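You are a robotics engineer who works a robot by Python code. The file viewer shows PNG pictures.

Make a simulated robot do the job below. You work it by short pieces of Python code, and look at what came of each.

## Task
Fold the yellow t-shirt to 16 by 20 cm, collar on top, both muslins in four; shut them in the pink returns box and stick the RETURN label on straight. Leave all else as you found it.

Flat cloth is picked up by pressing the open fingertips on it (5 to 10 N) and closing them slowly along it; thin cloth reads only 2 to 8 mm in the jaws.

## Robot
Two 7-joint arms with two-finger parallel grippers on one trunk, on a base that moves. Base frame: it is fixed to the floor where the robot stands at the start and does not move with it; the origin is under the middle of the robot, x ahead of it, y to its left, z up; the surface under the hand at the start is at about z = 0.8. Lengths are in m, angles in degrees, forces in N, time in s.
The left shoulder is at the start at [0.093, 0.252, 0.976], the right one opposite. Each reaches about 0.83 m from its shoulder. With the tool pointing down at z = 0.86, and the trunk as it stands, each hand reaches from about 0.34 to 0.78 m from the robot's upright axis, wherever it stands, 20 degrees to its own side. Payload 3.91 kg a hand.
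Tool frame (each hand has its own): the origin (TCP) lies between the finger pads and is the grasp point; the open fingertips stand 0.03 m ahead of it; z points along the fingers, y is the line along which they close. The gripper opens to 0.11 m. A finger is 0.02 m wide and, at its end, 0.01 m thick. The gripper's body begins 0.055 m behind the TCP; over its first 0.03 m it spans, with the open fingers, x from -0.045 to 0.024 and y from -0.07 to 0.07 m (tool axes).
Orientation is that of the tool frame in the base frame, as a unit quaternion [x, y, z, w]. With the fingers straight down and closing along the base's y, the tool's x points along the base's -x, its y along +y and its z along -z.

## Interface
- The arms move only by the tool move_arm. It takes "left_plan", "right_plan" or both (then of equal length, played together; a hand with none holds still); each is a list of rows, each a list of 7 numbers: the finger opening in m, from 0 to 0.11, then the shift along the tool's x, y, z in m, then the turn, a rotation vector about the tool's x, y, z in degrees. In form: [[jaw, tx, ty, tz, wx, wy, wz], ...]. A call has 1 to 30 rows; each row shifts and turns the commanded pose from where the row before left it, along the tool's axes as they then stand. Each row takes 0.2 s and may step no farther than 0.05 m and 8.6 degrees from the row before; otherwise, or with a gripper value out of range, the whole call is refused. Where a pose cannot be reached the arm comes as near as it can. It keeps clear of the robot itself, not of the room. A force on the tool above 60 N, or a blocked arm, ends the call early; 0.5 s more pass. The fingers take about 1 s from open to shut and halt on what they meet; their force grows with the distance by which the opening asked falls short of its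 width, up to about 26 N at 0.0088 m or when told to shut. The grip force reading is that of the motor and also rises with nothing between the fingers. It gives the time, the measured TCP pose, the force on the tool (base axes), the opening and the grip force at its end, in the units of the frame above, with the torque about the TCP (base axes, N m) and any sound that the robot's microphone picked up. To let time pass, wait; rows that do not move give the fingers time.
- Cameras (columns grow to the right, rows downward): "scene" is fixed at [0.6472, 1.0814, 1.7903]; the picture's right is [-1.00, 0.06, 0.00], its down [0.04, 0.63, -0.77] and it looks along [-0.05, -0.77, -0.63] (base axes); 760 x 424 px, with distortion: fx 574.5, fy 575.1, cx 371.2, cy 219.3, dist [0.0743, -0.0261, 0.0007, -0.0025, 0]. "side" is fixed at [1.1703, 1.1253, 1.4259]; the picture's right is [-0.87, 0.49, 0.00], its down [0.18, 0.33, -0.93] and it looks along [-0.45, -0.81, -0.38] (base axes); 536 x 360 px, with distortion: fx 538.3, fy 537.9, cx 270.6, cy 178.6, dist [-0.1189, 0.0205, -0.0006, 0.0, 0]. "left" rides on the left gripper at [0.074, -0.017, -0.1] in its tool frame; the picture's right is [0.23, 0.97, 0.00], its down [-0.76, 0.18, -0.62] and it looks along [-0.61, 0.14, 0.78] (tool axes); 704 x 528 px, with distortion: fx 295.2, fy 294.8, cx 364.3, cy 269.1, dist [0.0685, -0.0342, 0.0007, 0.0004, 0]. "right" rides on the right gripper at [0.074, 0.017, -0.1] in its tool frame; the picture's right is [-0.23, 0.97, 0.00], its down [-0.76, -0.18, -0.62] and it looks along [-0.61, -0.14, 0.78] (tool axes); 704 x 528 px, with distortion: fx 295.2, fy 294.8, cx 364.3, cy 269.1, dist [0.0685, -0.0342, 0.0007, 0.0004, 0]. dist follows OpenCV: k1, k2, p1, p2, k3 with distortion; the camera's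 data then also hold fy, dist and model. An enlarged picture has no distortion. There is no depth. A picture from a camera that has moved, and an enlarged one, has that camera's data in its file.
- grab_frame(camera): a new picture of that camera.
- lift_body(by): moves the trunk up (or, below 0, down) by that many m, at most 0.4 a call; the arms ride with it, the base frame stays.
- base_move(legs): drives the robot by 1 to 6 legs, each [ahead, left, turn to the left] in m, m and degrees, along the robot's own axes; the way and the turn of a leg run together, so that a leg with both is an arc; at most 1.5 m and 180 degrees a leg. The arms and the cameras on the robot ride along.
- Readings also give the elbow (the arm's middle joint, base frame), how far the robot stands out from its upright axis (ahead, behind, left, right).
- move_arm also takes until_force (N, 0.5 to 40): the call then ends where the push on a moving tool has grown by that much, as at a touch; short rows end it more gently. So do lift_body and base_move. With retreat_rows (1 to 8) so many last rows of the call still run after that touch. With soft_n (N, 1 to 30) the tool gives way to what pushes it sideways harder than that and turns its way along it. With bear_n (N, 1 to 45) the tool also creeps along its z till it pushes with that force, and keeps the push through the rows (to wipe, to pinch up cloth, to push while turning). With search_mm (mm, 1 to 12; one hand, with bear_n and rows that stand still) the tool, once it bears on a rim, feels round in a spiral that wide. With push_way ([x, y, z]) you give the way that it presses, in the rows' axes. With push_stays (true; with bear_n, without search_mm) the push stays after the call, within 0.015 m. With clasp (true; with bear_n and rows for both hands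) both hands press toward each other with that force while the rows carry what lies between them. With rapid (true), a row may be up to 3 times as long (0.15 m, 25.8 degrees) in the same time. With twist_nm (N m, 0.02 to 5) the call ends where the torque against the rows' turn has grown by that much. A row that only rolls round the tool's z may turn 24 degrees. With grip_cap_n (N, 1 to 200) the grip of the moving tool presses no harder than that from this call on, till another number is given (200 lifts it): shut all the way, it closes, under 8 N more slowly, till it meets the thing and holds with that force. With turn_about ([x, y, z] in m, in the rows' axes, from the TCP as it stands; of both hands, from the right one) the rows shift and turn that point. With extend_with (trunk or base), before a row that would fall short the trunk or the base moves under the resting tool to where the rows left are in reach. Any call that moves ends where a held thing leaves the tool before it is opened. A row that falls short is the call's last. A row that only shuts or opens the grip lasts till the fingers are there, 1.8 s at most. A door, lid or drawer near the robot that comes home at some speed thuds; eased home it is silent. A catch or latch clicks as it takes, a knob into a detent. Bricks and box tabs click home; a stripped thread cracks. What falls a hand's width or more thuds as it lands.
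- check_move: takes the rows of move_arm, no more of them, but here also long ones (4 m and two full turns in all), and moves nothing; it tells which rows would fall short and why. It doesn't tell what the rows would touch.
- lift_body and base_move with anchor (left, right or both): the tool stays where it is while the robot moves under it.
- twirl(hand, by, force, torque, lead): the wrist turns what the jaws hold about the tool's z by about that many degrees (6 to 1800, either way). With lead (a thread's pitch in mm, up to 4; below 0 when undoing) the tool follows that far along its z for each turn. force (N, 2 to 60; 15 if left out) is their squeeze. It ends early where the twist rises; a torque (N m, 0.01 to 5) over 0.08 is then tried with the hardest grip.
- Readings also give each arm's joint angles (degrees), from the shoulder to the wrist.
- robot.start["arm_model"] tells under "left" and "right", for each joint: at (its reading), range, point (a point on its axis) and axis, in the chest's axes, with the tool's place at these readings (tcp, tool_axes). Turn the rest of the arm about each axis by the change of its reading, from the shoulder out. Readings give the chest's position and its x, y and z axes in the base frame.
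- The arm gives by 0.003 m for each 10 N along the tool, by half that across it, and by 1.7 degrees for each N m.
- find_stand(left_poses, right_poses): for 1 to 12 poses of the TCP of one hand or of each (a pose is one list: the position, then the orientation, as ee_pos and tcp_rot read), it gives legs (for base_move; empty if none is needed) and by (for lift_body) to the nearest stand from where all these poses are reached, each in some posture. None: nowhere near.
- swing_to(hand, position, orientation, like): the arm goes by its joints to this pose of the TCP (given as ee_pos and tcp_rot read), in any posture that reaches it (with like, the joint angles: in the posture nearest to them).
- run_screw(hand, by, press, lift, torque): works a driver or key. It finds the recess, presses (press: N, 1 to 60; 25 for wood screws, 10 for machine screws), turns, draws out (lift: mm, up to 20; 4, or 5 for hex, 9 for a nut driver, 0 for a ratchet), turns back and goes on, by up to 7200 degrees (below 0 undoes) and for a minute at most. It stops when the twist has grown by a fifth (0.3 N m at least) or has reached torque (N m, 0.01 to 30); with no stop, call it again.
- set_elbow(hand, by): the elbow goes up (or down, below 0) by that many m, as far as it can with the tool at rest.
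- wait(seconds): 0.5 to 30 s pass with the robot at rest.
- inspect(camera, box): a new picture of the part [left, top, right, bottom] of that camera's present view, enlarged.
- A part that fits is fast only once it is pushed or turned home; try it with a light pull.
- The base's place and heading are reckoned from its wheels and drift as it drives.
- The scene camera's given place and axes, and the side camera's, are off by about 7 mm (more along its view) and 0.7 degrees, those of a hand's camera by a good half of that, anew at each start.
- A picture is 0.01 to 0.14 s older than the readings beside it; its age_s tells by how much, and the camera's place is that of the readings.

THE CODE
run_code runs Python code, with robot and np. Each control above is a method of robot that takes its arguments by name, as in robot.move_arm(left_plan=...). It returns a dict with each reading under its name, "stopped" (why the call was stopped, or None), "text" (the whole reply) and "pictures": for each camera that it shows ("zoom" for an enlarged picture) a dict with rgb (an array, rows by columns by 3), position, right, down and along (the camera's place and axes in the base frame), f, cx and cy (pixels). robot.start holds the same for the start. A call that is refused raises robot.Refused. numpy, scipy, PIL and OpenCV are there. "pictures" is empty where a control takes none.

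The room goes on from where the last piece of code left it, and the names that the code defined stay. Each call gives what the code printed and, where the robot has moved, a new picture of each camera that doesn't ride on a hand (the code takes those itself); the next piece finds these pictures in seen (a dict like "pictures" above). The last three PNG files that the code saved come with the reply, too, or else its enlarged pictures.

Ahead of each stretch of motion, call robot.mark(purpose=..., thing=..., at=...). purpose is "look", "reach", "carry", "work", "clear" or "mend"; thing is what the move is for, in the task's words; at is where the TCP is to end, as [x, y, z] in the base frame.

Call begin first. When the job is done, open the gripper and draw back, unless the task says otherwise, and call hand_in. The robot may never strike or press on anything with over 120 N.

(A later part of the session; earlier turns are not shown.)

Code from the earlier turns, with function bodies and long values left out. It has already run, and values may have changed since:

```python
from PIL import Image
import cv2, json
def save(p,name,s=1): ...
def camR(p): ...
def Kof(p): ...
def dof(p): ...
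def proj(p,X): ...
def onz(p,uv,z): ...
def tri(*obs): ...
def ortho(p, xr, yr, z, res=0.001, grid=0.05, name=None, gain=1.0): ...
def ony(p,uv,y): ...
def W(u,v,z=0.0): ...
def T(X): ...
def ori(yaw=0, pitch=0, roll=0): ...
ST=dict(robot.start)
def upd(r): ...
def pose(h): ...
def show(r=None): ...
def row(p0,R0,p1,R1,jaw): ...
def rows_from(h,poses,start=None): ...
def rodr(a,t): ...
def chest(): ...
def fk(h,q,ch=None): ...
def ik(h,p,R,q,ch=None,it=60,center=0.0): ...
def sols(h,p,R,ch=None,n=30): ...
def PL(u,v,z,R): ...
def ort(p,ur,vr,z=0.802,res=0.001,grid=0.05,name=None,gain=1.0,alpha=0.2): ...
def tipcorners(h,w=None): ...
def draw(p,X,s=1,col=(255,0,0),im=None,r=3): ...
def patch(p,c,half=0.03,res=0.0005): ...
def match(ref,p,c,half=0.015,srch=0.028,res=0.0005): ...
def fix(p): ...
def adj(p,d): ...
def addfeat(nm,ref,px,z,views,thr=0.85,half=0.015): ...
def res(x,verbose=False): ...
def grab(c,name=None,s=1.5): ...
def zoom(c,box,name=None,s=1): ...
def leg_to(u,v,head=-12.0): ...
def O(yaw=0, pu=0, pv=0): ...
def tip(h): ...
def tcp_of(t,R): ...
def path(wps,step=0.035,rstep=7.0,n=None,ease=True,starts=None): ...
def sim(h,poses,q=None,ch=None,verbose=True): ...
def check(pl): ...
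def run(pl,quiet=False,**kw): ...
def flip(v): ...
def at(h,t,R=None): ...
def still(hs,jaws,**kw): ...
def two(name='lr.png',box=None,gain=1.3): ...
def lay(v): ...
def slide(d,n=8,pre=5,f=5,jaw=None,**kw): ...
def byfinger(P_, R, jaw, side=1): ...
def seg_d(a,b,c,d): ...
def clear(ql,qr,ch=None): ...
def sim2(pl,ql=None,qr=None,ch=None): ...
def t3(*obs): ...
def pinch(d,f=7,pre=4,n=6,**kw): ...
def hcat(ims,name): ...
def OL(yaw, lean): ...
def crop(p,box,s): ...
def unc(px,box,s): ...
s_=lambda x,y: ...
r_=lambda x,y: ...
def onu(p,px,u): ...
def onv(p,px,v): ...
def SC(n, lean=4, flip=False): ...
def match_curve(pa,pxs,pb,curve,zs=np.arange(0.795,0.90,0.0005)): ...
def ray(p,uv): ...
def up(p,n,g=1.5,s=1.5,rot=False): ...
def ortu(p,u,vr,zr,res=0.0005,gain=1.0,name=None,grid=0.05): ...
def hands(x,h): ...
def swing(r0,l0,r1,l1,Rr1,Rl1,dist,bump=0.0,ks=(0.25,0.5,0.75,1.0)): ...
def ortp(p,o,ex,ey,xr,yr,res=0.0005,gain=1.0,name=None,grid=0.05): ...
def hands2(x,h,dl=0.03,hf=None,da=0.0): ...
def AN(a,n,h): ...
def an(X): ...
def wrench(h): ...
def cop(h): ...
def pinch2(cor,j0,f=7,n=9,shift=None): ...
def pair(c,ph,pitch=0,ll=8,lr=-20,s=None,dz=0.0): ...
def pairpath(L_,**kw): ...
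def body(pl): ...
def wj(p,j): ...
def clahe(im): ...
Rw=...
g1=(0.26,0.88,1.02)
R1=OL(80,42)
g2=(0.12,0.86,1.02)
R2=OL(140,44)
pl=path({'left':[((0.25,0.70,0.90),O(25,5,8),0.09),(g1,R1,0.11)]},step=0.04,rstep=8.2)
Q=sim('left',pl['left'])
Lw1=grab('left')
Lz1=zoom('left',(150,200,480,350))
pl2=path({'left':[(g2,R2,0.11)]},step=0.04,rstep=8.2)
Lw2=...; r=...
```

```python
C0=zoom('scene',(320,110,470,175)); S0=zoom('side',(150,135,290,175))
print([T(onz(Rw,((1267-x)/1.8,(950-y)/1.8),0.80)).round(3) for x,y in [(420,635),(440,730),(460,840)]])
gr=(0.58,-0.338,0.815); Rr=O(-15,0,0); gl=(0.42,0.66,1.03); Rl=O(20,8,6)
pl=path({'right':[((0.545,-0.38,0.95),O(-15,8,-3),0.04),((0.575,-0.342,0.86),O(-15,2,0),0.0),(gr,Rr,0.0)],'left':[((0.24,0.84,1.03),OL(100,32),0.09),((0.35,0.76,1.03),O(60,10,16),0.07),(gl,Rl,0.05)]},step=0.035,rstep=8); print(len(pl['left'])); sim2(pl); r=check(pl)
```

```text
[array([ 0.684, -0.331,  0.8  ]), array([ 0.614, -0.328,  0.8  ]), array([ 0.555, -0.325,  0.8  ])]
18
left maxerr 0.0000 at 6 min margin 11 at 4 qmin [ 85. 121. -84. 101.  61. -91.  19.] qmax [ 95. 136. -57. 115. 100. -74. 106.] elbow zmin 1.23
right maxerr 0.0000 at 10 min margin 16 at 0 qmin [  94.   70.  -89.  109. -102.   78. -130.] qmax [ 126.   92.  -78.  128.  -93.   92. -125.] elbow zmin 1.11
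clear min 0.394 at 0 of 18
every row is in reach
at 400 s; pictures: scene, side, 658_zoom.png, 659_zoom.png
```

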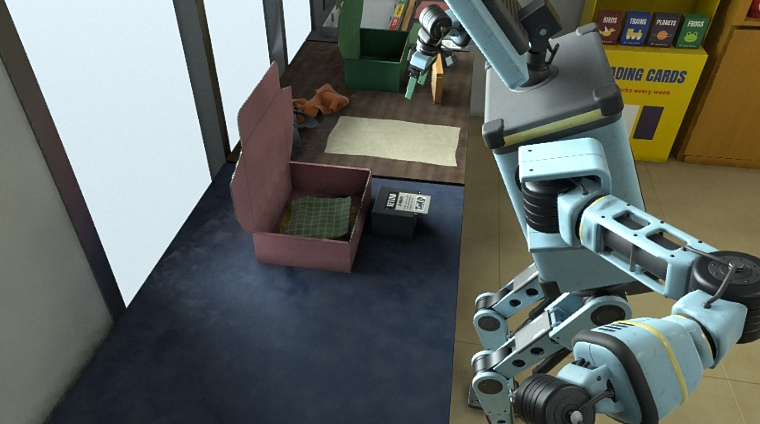

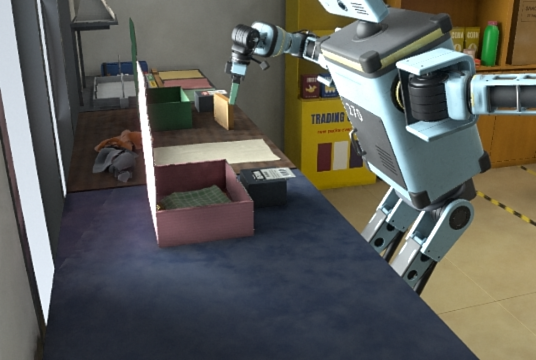

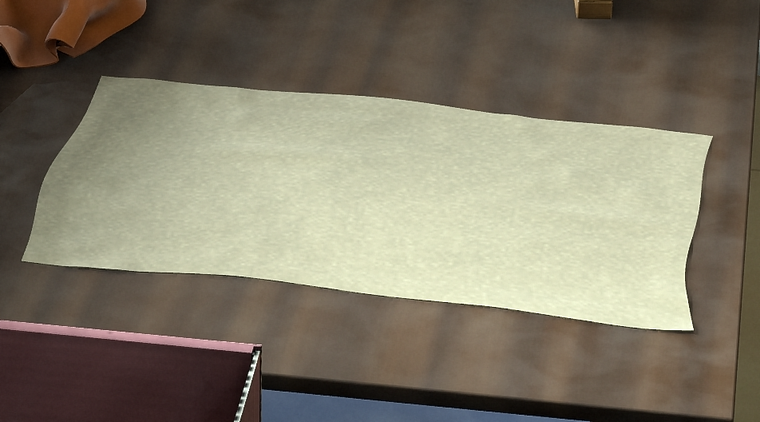

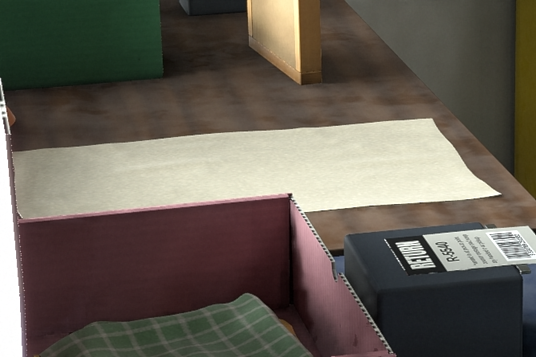

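```python
Cz=zoom('scene',(430,135,475,175)); Sz=zoom('side',(250,145,295,170))
hcat([up(Cz,None,1.0,1.0),np.array(Image.fromarray(up(Sz,None,1.0,1.0)).resize((635,422)))],'a.png')
t3((C0,(693,330)),(S0,(501,195))); t3((C0,(712,136)),(S0,(433,119)))
cur=np.array([(501,195),(485,185),(470,170),(455,150),(440,131),(433,119)])
for z_ in(0.80,): 
    print([T(onz(C0,p,z_)).round(3)[:2].tolist() for p in [(693,330),(688,290),(687,255),(697,215),(702,170),(712,136)]])
    print([T(onz(S0,tuple(p),z_)).round(3)[:2].tolist() for p in cur])
```

```text
[ 0.3651 -0.314   0.7991] [0.0001, 0.0001]
[ 0.3612 -0.548   0.7998] [0.0006, 0.0006]
[[0.365, -0.313], [0.37, -0.357], [0.372, -0.397], [0.368, -0.446], [0.367, -0.503], [0.362, -0.549]]
[[0.366, -0.311], [0.372, -0.341], [0.372, -0.385], [0.369, -0.446], [0.366, -0.506], [0.361, -0.546]]
at 400 s; pictures: a.png
```

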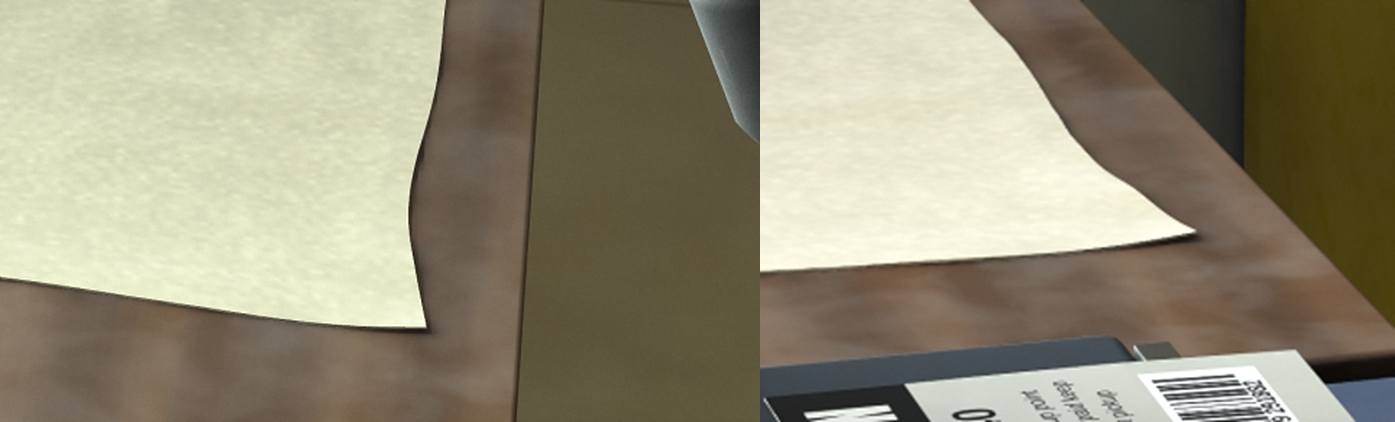

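```python
robot.mark(purpose='look',thing='second muslin (feel the cream sheet)',at=at('right',gr,Rr))
r=run(pl,quiet=True)
Ra=zoom('right',(150,20,560,330))
pl=path({'right':[((0.58,-0.338,0.785),None,0.0)]},n=8,ease=False); r=run(pl,until_force=2.5)
```

```text
>> ["left joints allow a turn about the tool's z of: [190.0, -150.0]", "right joints allow a turn about the tool's z of: [290.0, -40.0]"]
>> ["right joints allow a turn about the tool's z of: [290.0, -40.0]", "stopped in row 6 (right hand): the force on the tool changed by as much as was asked; the commanded pose now lies on the row's line, as far along as the tool got"]
t 405.3 stopped stopped in row 6 (right hand): the force on the tool changed by as much as was asked; the commanded pose now lies on the row's line, as far along as the tool got base [0.1469, 0.0195, -12.3]
  left tcp(uvz) [0.4158 0.6578 1.0606] tip [0.4201 0.6611 1.0311] zax [ 0.14  0.11 -0.98] yax [-0.35  0.94  0.05] F [ 0.1 -0.1  0.7] jaw 0.0515 0.1 q [104, 116, -66, 115, 94, -92, 21]
  right tcp(uvz) [ 0.5804 -0.3369  0.8305] tip [ 0.5804 -0.3369  0.8005] zax [-0. -0. -1.] yax [ 0.26  0.97 -0.  ] F [-0.1 -0.4  0.9] jaw 0.0 20.1 q [117, 68, -116, 108, -97, 67, -124]
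at 405 s; pictures: scene, side, 665_zoom.png
```

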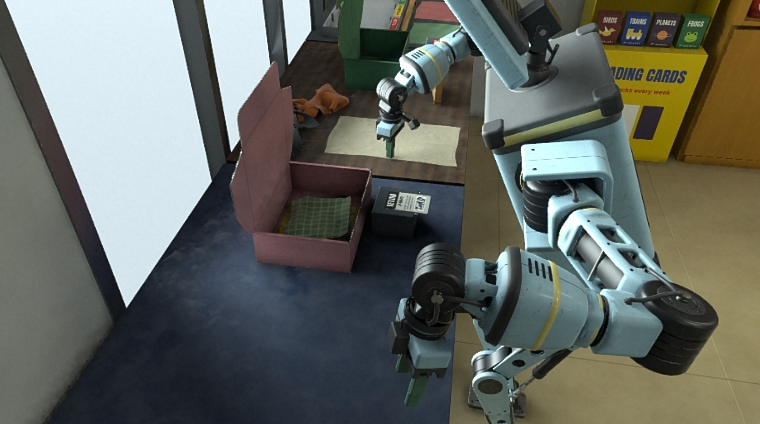

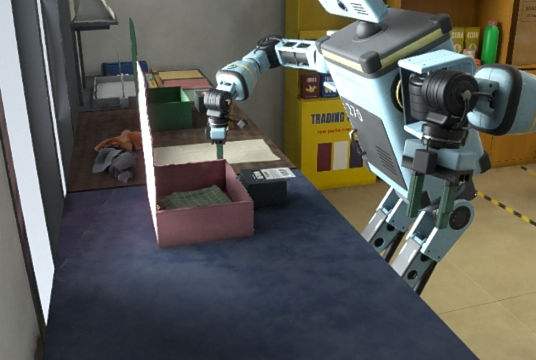

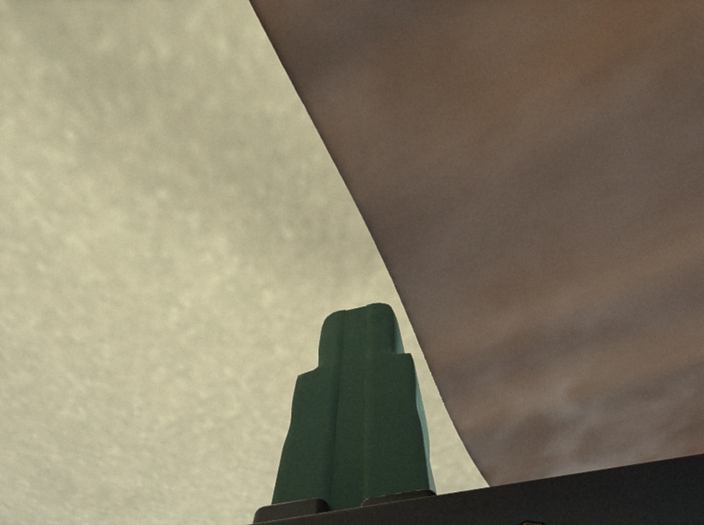

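```python
Ra=zoom('right',(150,20,560,330)); C1=zoom('scene',(320,110,470,175))
r=slide({'right':(0,-0.008,0)},n=4,pre=2,f=3)
Rb=zoom('right',(150,20,560,330)); C2=zoom('scene',(320,110,470,175))
hcat([ort(Ra,(0.48,0.72),(-0.44,-0.28),z=0.80,res=0.0004,grid=0.02),ort(Rb,(0.48,0.72),(-0.44,-0.28),z=0.80,res=0.0004,grid=0.02)],'a.png')
d=np.abs(cv2.GaussianBlur(C2['rgb'],(5,5),0).astype(int)-cv2.GaussianBlur(C1['rgb'],(5,5),0).astype(int)).clip(0,60)*4
Image.fromarray(np.vstack([C2['rgb'],d.astype(np.uint8)])).save('b.png')
```

```text
t 407.0 stopped None base [0.1469, 0.0195, -12.3]
  left tcp(uvz) [0.4154 0.6582 1.0604] tip [0.4197 0.6614 1.0309] zax [ 0.14  0.11 -0.98] yax [-0.35  0.94  0.05] F [0.1 0.  0.7] jaw 0.0515 0.2 q [104, 116, -66, 115, 94, -92, 21]
  right tcp(uvz) [ 0.58   -0.346   0.8302] tip [ 0.58   -0.346   0.8002] zax [ 0.  0. -1.] yax [0.26 0.97 0.  ] F [-0.4  0.5  2.9] jaw 0.0 20.0 q [117, 69, -116, 107, -97, 67, -125]
at 407 s; pictures: scene, side, a.png, b.png
```

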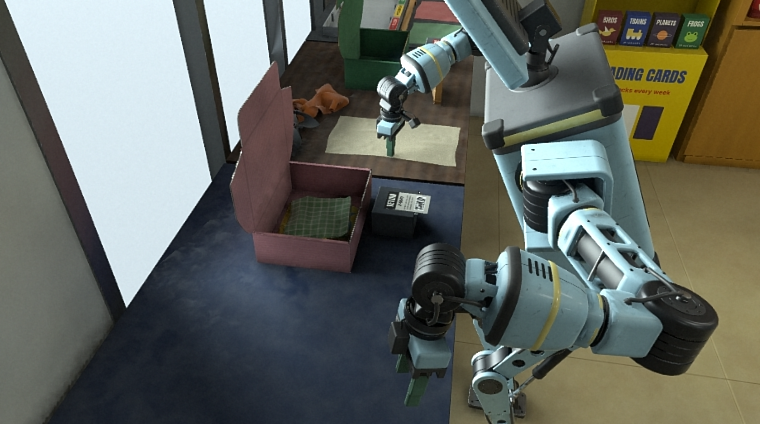

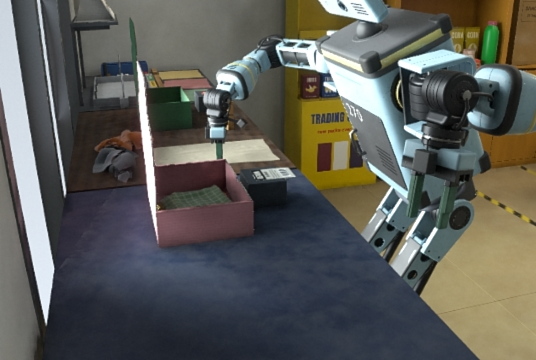

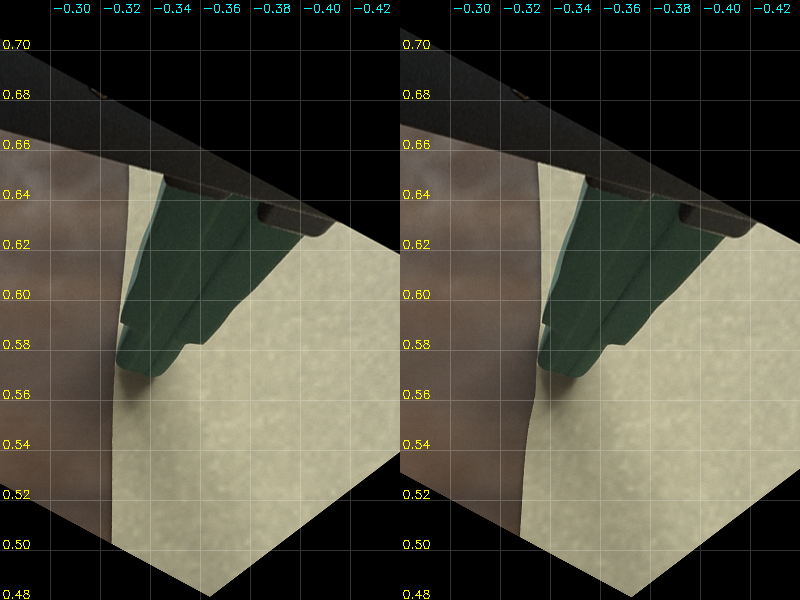

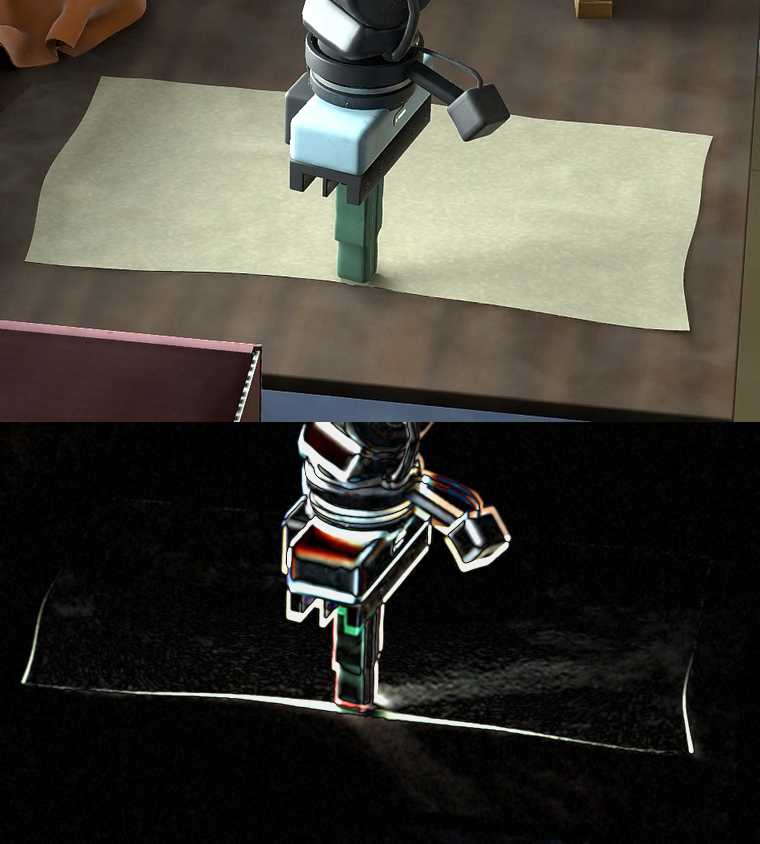

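```python
r=slide({'right':(0,0.009,0)},n=4,pre=0,f=3)
g=(0.56,-0.36,0.90)
robot.mark(purpose='clear',thing='cream sheet',at=at('right',g))
pl=path({'right':[((0.58,-0.338,0.83),None,0.0),(g,None,0.03)]},step=0.025); r=run(pl)
C3=zoom('scene',(320,110,470,175))
d=np.abs(cv2.GaussianBlur(C3['rgb'],(5,5),0).astype(int)-cv2.GaussianBlur(C0['rgb'],(5,5),0).astype(int)).clip(0,60)*4
Image.fromarray(np.vstack([C3['rgb'],d.astype(np.uint8)])).save('b.png')
Rz=zoom('right',(380,20,500,110)); up(Rz,'a.png',1.1)
Lw=grab('left'); Image.fromarray(up(Lw,None,1.3,1.5)[::-1,::-1]).save('c.png')
```

```text
t 408.2 stopped None base [0.1469, 0.0195, -12.3]
  left tcp(uvz) [0.4155 0.6581 1.0605] tip [0.4198 0.6613 1.031 ] zax [ 0.14  0.11 -0.98] yax [-0.35  0.94  0.05] F [ 0.1 -0.1  0.7] jaw 0.0515 0.0 q [104, 116, -66, 115, 94, -92, 21]
  right tcp(uvz) [ 0.5798 -0.3378  0.8304] tip [ 0.5798 -0.338   0.8004] zax [-0. -0. -1.] yax [ 0.26  0.97 -0.  ] F [ 0.4 -1.3  3.1] jaw 0.0 20.4 q [116, 68, -115, 108, -98, 67, -124]
>> ["right joints allow a turn about the tool's z of: [300.0, -40.0]"]
t 409.8 stopped None base [0.1469, 0.0195, -12.3]
  left tcp(uvz) [0.4154 0.6579 1.0606] tip [0.4197 0.6612 1.0311] zax [ 0.14  0.11 -0.98] yax [-0.35  0.94  0.05] F [0.2 0.  0.6] jaw 0.0515 0.1 q [104, 116, -66, 115, 94, -92, 20]
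  right tcp(uvz) [ 0.5593 -0.36    0.9295] tip [ 0.5593 -0.36    0.8995] zax [ 0. -0. -1.] yax [0.26 0.97 0.  ] F [ 0.1 -0.2  0.1] jaw 0.0299 0.1 q [126, 77, -108, 115, -91, 82, -128]
at 410 s; pictures: scene, side, b.png, a.png, c.png
```

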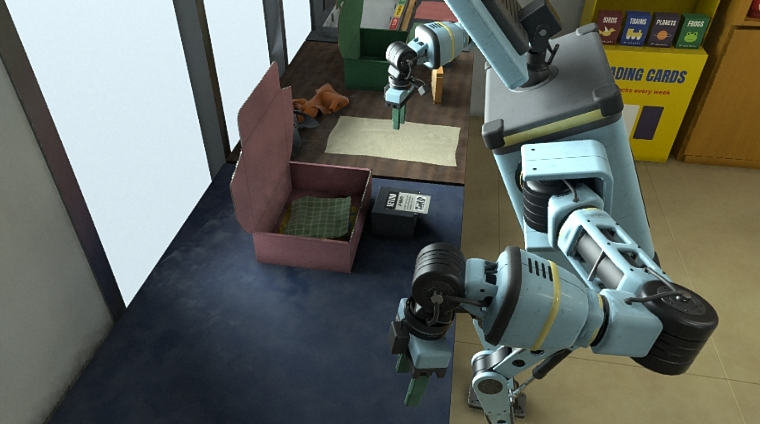

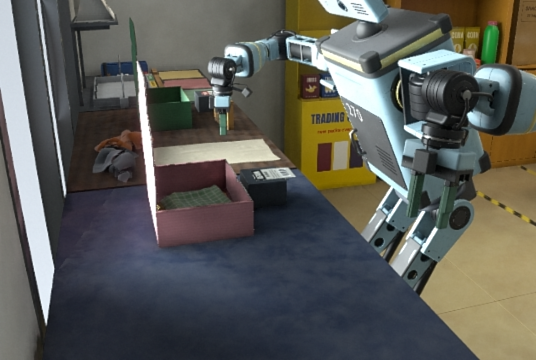

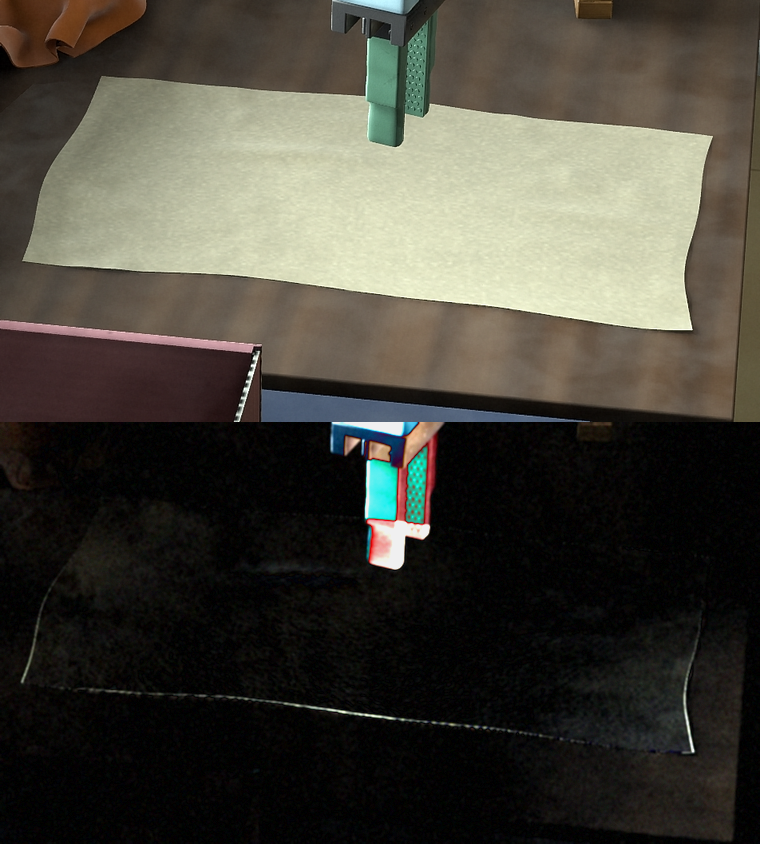

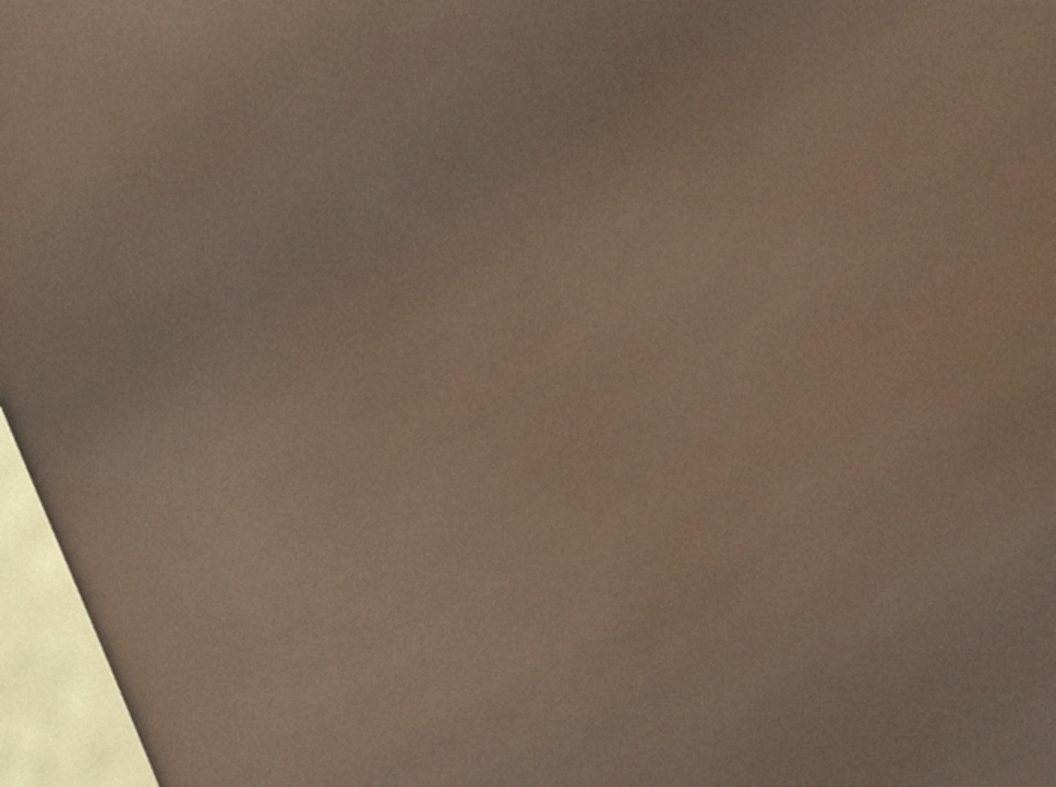

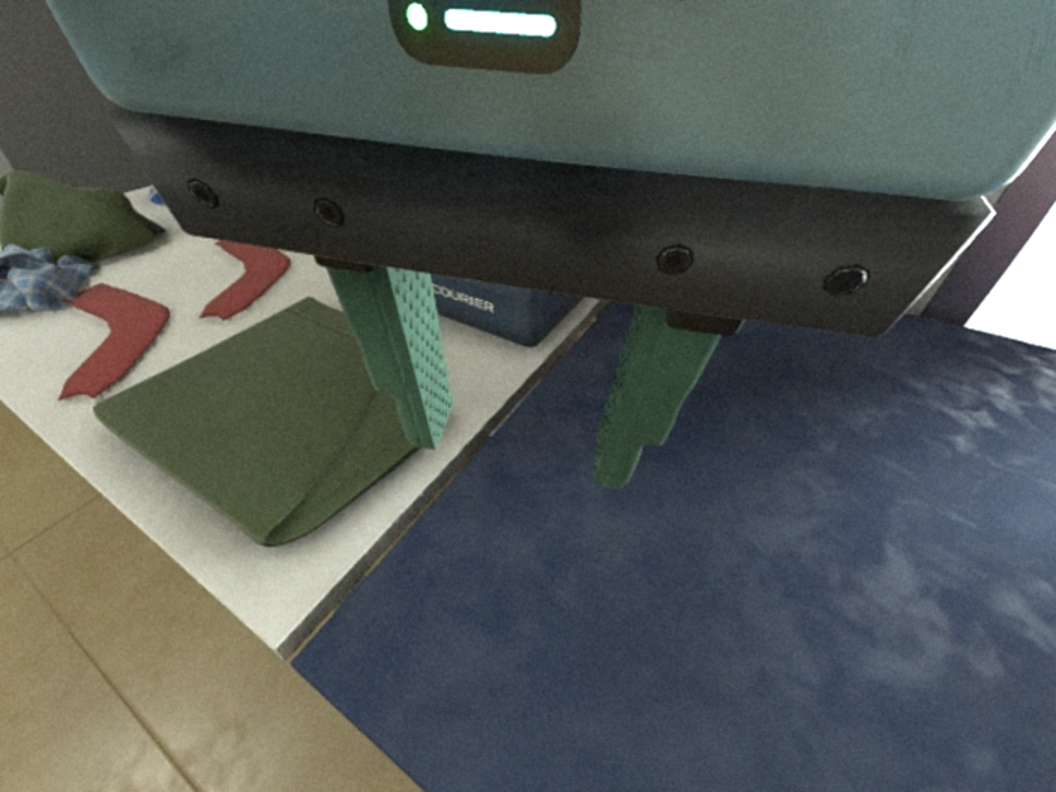

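```python
Lz=zoom('left',(610,300,704,380)); Image.fromarray(up(Lz,None,1.6,1.6)[::-1,::-1]).save('a.png')
X=t3((Lz1,((1267-655)/1.8,(945-630)/1.8)),(Lw,((1056-30)/1.5,(792-275)/1.5)))
im=up(Lz1,None,1.3,1.0)[::-1,::-1]; Image.fromarray(im[300:420,280:450]).resize((1190,840),Image.BICUBIC).save('b.png')
print('px per m at heap',Lz1['f']/np.linalg.norm(W(*X)-Lz1['position'])*7, Lz['f']/np.linalg.norm(W(*X)-Lz['position'])*1.6)
Sg=zoom('scene',(275,190,360,245)); up(Sg,'c.png',1.8,1.3);
```

```text
[0.4756 1.6614 0.7975] [0.0091, 0.0091]
px per m at heap 4544.485146531399 2852.415715215805
at 410 s; pictures: a.png, b.png, c.png
```

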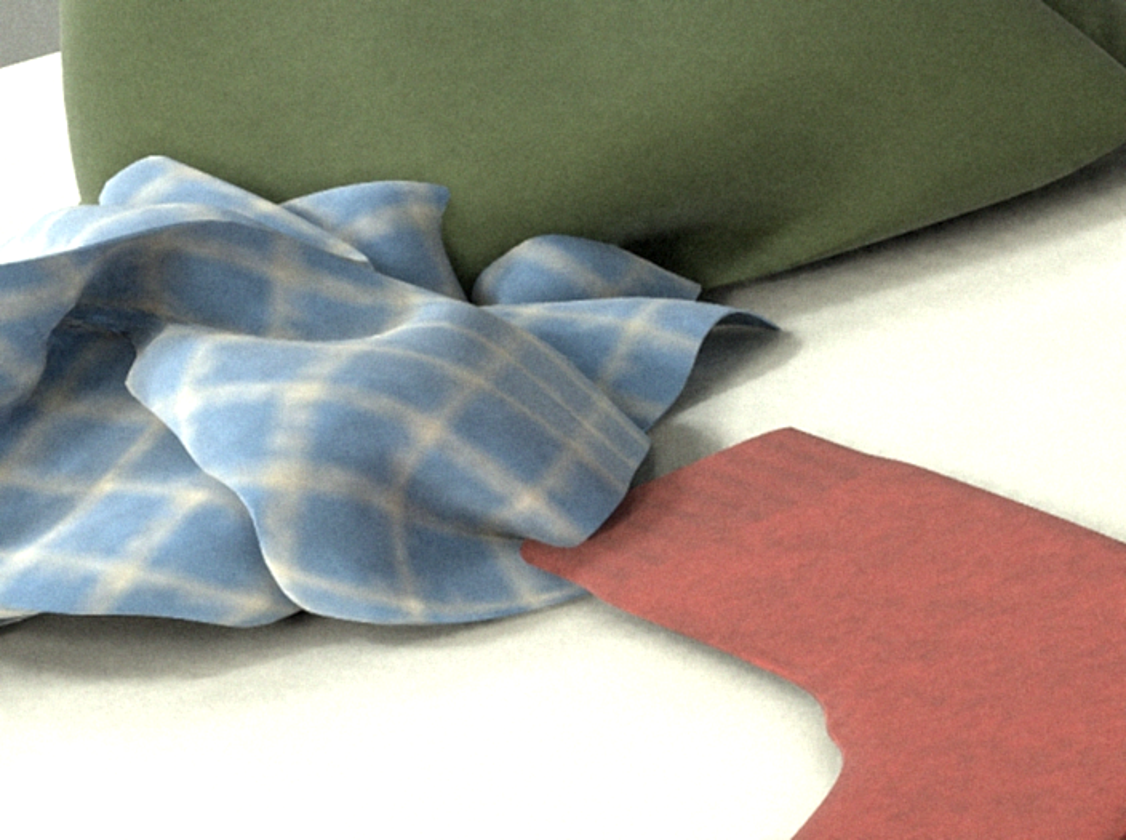

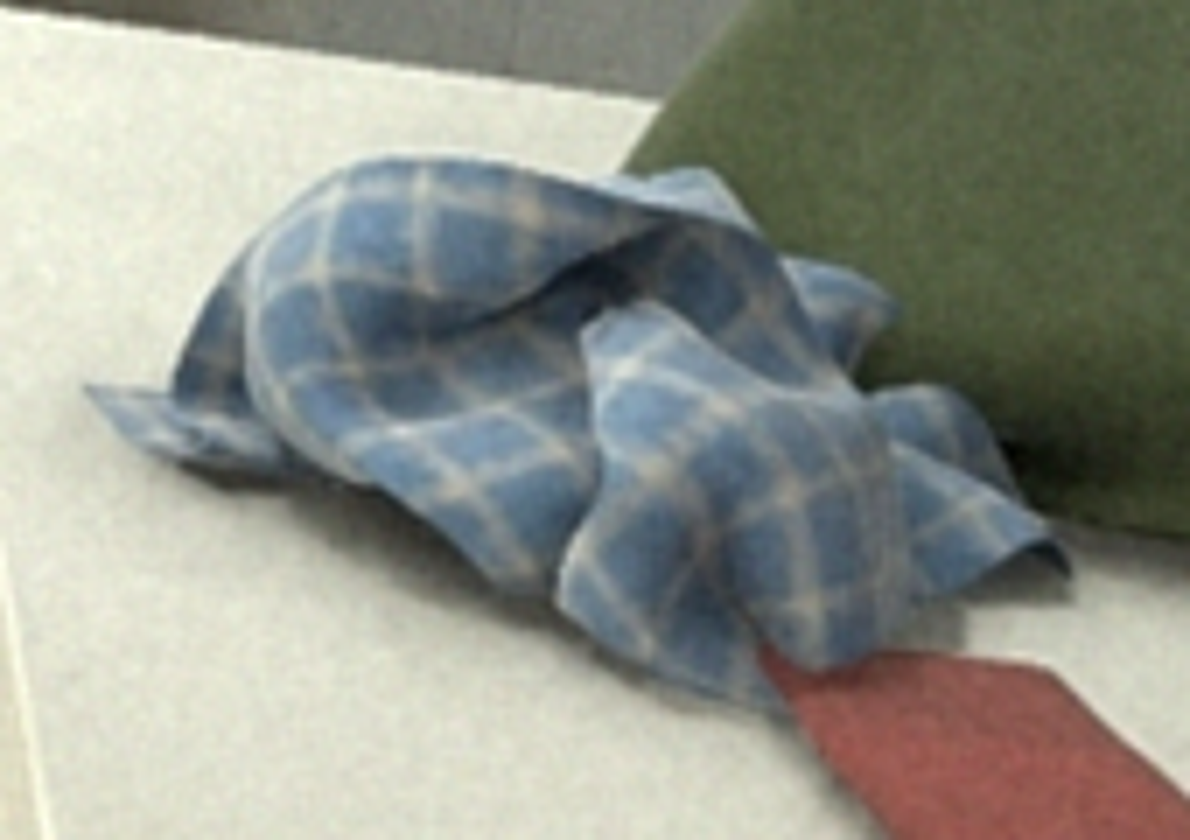

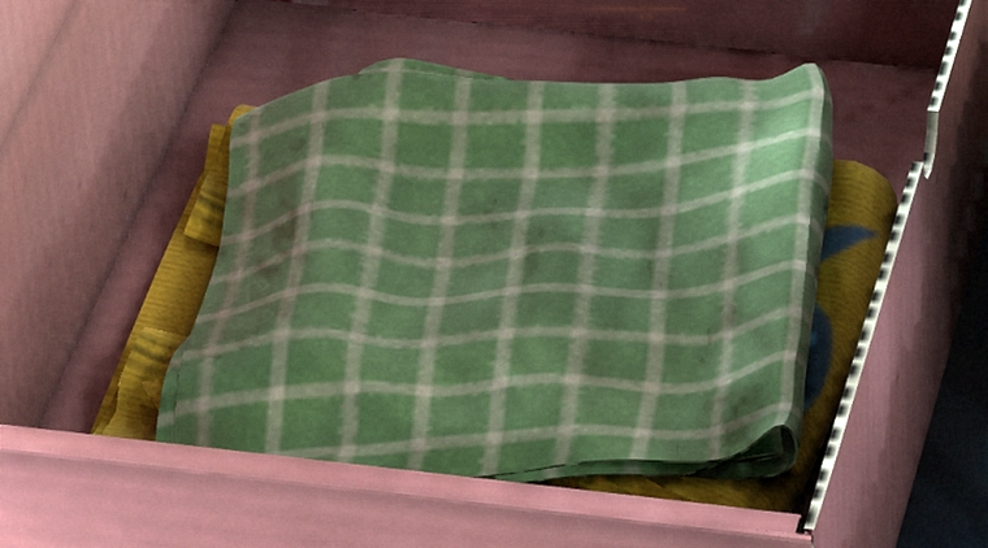

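```python
a=up(Lw2,None,1.2,1.0)[::-1,::-1]; b=up(Lw1,None,1.2,1.0)[::-1,::-1]
hcat([np.array(Image.fromarray(a[200:300,290:450]).resize((800,500),Image.BICUBIC)),np.array(Image.fromarray(b[170:250,0:100]).resize((625,500),Image.BICUBIC))],'a.png')
Ca=zoom('scene',(340,0,480,80)); up(Ca,'b.png',1.2,1.4); Sa=zoom('side',(80,55,240,135)); up(Sa,'c.png',1.3,2.0);
```

```text
at 410 s; pictures: a.png, b.png, c.png
```

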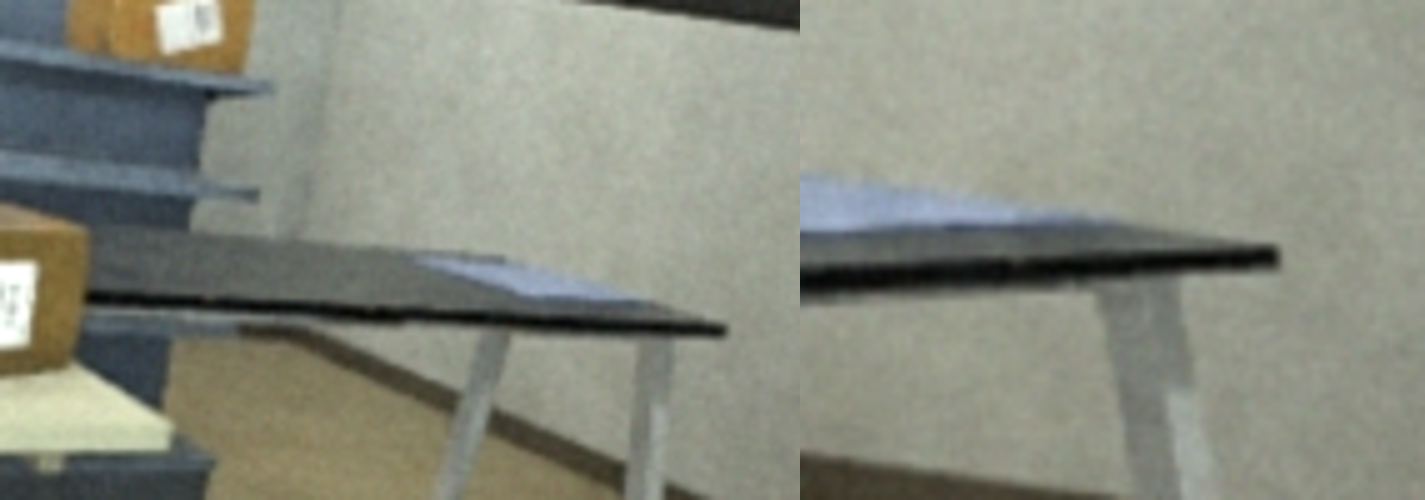

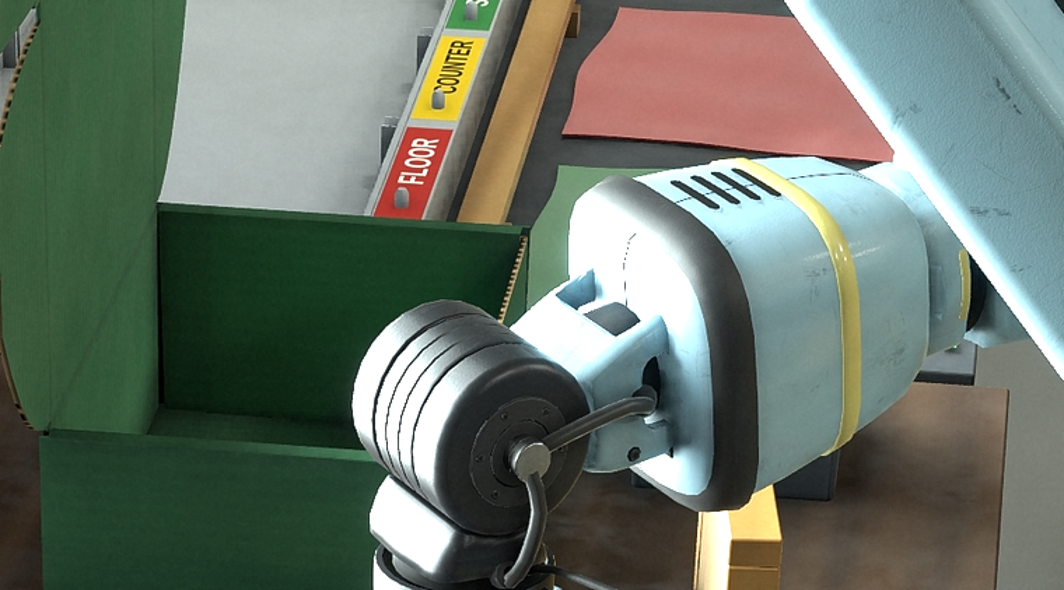

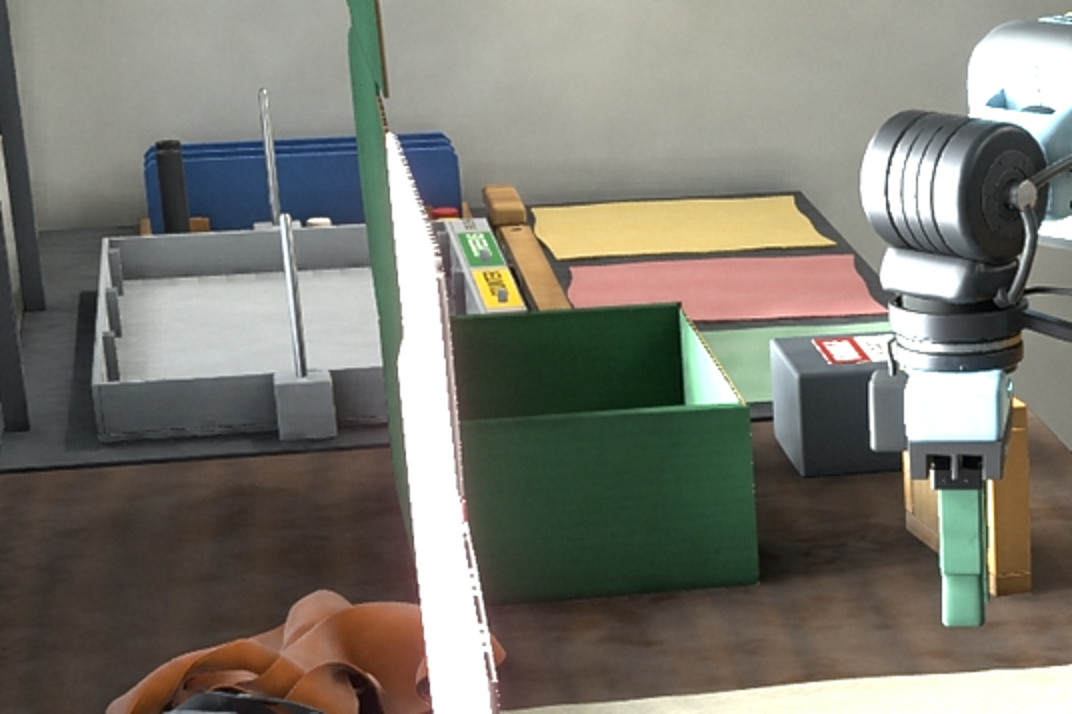

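```python
import inspect as _ins
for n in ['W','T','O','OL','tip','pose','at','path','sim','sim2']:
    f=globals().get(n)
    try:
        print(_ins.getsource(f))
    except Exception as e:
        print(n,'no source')
show()
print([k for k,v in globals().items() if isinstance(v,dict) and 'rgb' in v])
import os,glob
print(sorted(glob.glob('*.png'),key=os.path.getmtime)[-25:], os.getcwd())
```

```text
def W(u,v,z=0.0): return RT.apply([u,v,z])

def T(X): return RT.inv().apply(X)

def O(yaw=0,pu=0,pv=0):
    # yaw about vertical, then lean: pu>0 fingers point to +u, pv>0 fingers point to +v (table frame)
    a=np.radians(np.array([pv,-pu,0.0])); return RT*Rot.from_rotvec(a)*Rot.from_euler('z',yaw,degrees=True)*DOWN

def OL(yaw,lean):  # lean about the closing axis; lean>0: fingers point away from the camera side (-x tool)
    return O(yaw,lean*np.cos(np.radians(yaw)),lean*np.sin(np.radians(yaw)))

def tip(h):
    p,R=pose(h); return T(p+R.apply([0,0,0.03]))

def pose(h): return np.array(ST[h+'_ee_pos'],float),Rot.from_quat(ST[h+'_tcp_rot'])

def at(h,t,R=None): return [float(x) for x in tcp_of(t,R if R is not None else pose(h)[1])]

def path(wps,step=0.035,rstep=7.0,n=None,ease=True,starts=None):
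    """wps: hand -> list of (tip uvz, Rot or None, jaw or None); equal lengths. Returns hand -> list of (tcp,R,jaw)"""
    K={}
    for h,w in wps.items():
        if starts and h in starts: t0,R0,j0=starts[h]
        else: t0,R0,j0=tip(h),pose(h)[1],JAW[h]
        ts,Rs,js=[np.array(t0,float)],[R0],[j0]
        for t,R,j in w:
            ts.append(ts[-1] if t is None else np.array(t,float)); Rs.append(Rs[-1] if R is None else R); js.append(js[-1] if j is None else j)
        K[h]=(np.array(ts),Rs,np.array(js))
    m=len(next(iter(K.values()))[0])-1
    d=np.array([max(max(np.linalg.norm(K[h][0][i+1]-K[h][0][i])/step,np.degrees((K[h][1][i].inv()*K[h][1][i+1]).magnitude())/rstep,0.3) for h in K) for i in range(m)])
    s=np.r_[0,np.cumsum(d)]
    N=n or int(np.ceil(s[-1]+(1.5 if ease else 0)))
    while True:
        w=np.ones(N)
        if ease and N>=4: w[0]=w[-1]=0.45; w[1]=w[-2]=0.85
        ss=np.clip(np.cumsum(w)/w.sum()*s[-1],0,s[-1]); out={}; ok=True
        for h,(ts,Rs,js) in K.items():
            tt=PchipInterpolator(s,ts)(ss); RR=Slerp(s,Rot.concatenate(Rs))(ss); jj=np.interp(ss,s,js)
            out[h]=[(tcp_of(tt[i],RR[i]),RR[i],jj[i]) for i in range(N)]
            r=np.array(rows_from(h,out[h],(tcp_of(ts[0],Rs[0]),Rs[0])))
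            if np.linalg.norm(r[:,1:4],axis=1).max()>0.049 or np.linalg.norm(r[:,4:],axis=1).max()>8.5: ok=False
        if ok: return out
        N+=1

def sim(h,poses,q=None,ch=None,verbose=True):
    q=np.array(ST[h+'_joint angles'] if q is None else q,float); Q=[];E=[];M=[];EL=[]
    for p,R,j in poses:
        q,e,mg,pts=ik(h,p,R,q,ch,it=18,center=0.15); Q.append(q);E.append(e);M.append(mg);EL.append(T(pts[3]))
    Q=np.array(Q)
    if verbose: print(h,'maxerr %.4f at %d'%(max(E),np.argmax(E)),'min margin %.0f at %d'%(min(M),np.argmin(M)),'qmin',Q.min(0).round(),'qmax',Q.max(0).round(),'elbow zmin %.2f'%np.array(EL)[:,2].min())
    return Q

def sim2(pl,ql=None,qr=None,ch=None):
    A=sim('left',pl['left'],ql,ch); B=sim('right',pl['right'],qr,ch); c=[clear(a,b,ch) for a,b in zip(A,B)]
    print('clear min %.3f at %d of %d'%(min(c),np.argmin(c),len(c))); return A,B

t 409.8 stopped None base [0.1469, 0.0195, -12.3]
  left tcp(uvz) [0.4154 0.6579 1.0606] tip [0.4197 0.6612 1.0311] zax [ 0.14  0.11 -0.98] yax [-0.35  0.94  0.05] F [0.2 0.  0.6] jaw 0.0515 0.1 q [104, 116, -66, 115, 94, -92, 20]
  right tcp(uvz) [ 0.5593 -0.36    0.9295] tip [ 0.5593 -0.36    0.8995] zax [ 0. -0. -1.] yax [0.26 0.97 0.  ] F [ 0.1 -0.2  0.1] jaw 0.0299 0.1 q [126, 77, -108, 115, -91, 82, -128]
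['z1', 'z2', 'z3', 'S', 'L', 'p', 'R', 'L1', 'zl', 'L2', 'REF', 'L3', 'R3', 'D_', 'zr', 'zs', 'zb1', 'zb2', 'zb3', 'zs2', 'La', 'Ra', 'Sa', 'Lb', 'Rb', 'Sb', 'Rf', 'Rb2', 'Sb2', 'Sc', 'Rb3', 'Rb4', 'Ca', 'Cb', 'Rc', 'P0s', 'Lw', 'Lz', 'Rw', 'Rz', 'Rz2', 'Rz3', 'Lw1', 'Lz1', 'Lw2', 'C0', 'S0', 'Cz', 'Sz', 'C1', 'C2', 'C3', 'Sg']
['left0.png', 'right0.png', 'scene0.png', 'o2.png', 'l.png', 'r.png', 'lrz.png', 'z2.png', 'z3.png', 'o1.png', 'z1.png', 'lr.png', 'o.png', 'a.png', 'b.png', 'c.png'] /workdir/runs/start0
at 410 s; pictures: none, as the robot has not moved
```

View /workdir/runs/start0/a.png

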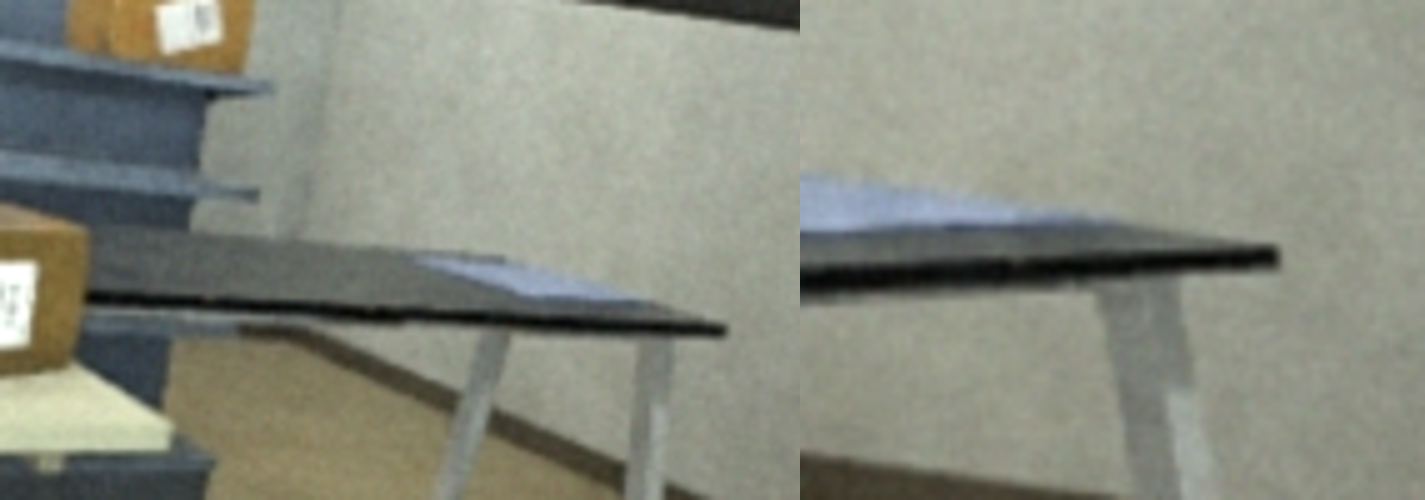

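```python
a,b=two('lr.png',gain=1.2)
S=grab('scene','s.png',1.6)
print(ST['stands out'], ST['trunk travel left (down, up)'], ST['chest position'], ST['chest axes'])
for k in ['Lw','Lz','Lw1','Lz1','Lw2']:
    p=globals()[k]; print(k,T(p['position']).round(3),T(p['along']).round(2),p['rgb'].shape,p['f'])
```

```text
[0.47, 0.28, 0.66, 0.64] [-0.415, 0.099] [0.1889, 0.0115, 1.1618] [[0.8843, -0.1925, -0.4254], [0.2127, 0.9771, 0.0001], [0.4157, -0.0905, 0.905]]
Lw [0.335 0.608 1.144] [ 0.62  0.41 -0.66] (528, 704, 3) 295.2
Lz [0.335 0.608 1.144] [ 0.62  0.41 -0.66] (525, 704, 3) 1993.4
Lw1 [0.251 0.736 1.066] [ 0.04  0.98 -0.18] (528, 704, 3) 295.2
Lz1 [0.251 0.736 1.066] [ 0.04  0.98 -0.18] (525, 704, 3) 642.2
Lw2 [0.241 0.777 1.058] [-0.84  0.53 -0.14] (528, 704, 3) 295.2
at 410 s; pictures: lr.png, s.png
```

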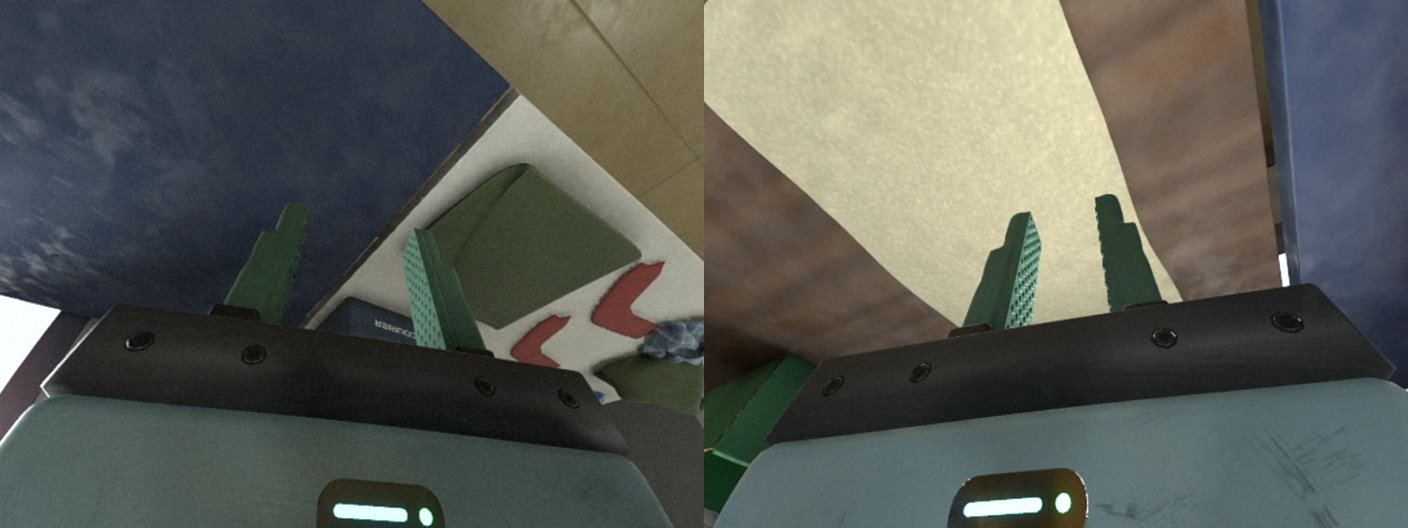

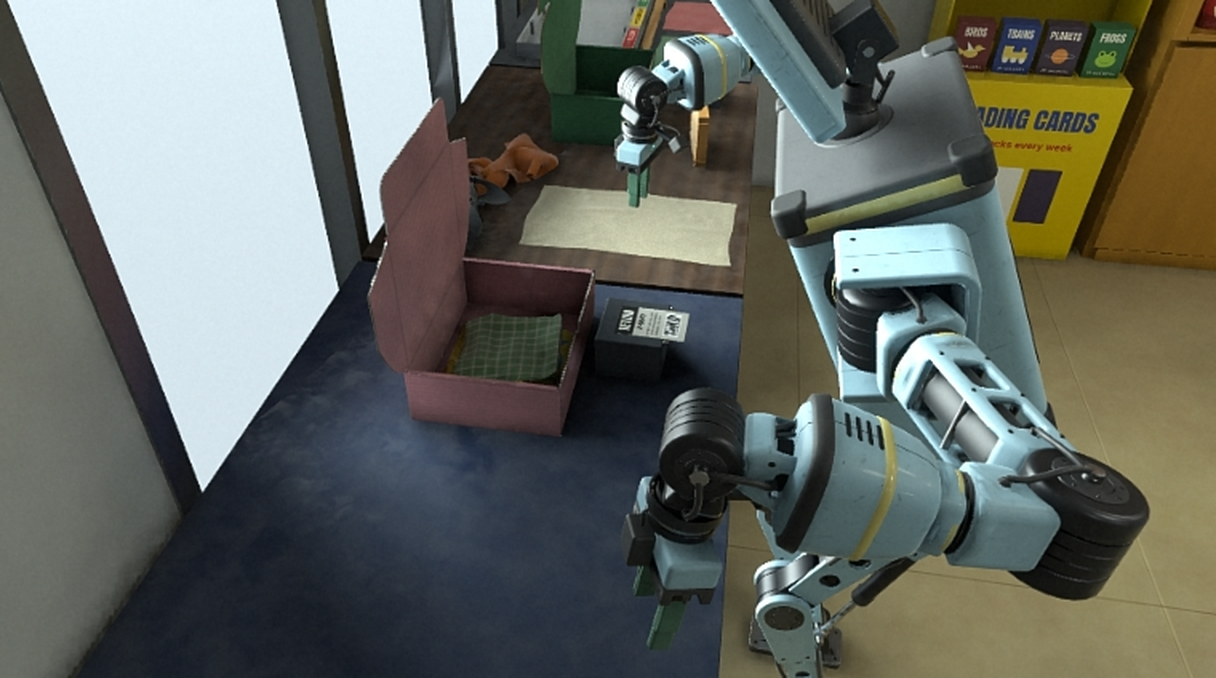

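```python
Image.fromarray(robot.start['pictures']['scene']['rgb']).resize((1216,678),Image.BICUBIC).save('a.png')
up(Lz1,'b.png',1.3,1.8)
z=zoom('left',[564,280,704,385]); up(z,'c.png',1.5,1.5)
```

```text
at 410 s; pictures: a.png, b.png, c.png
```

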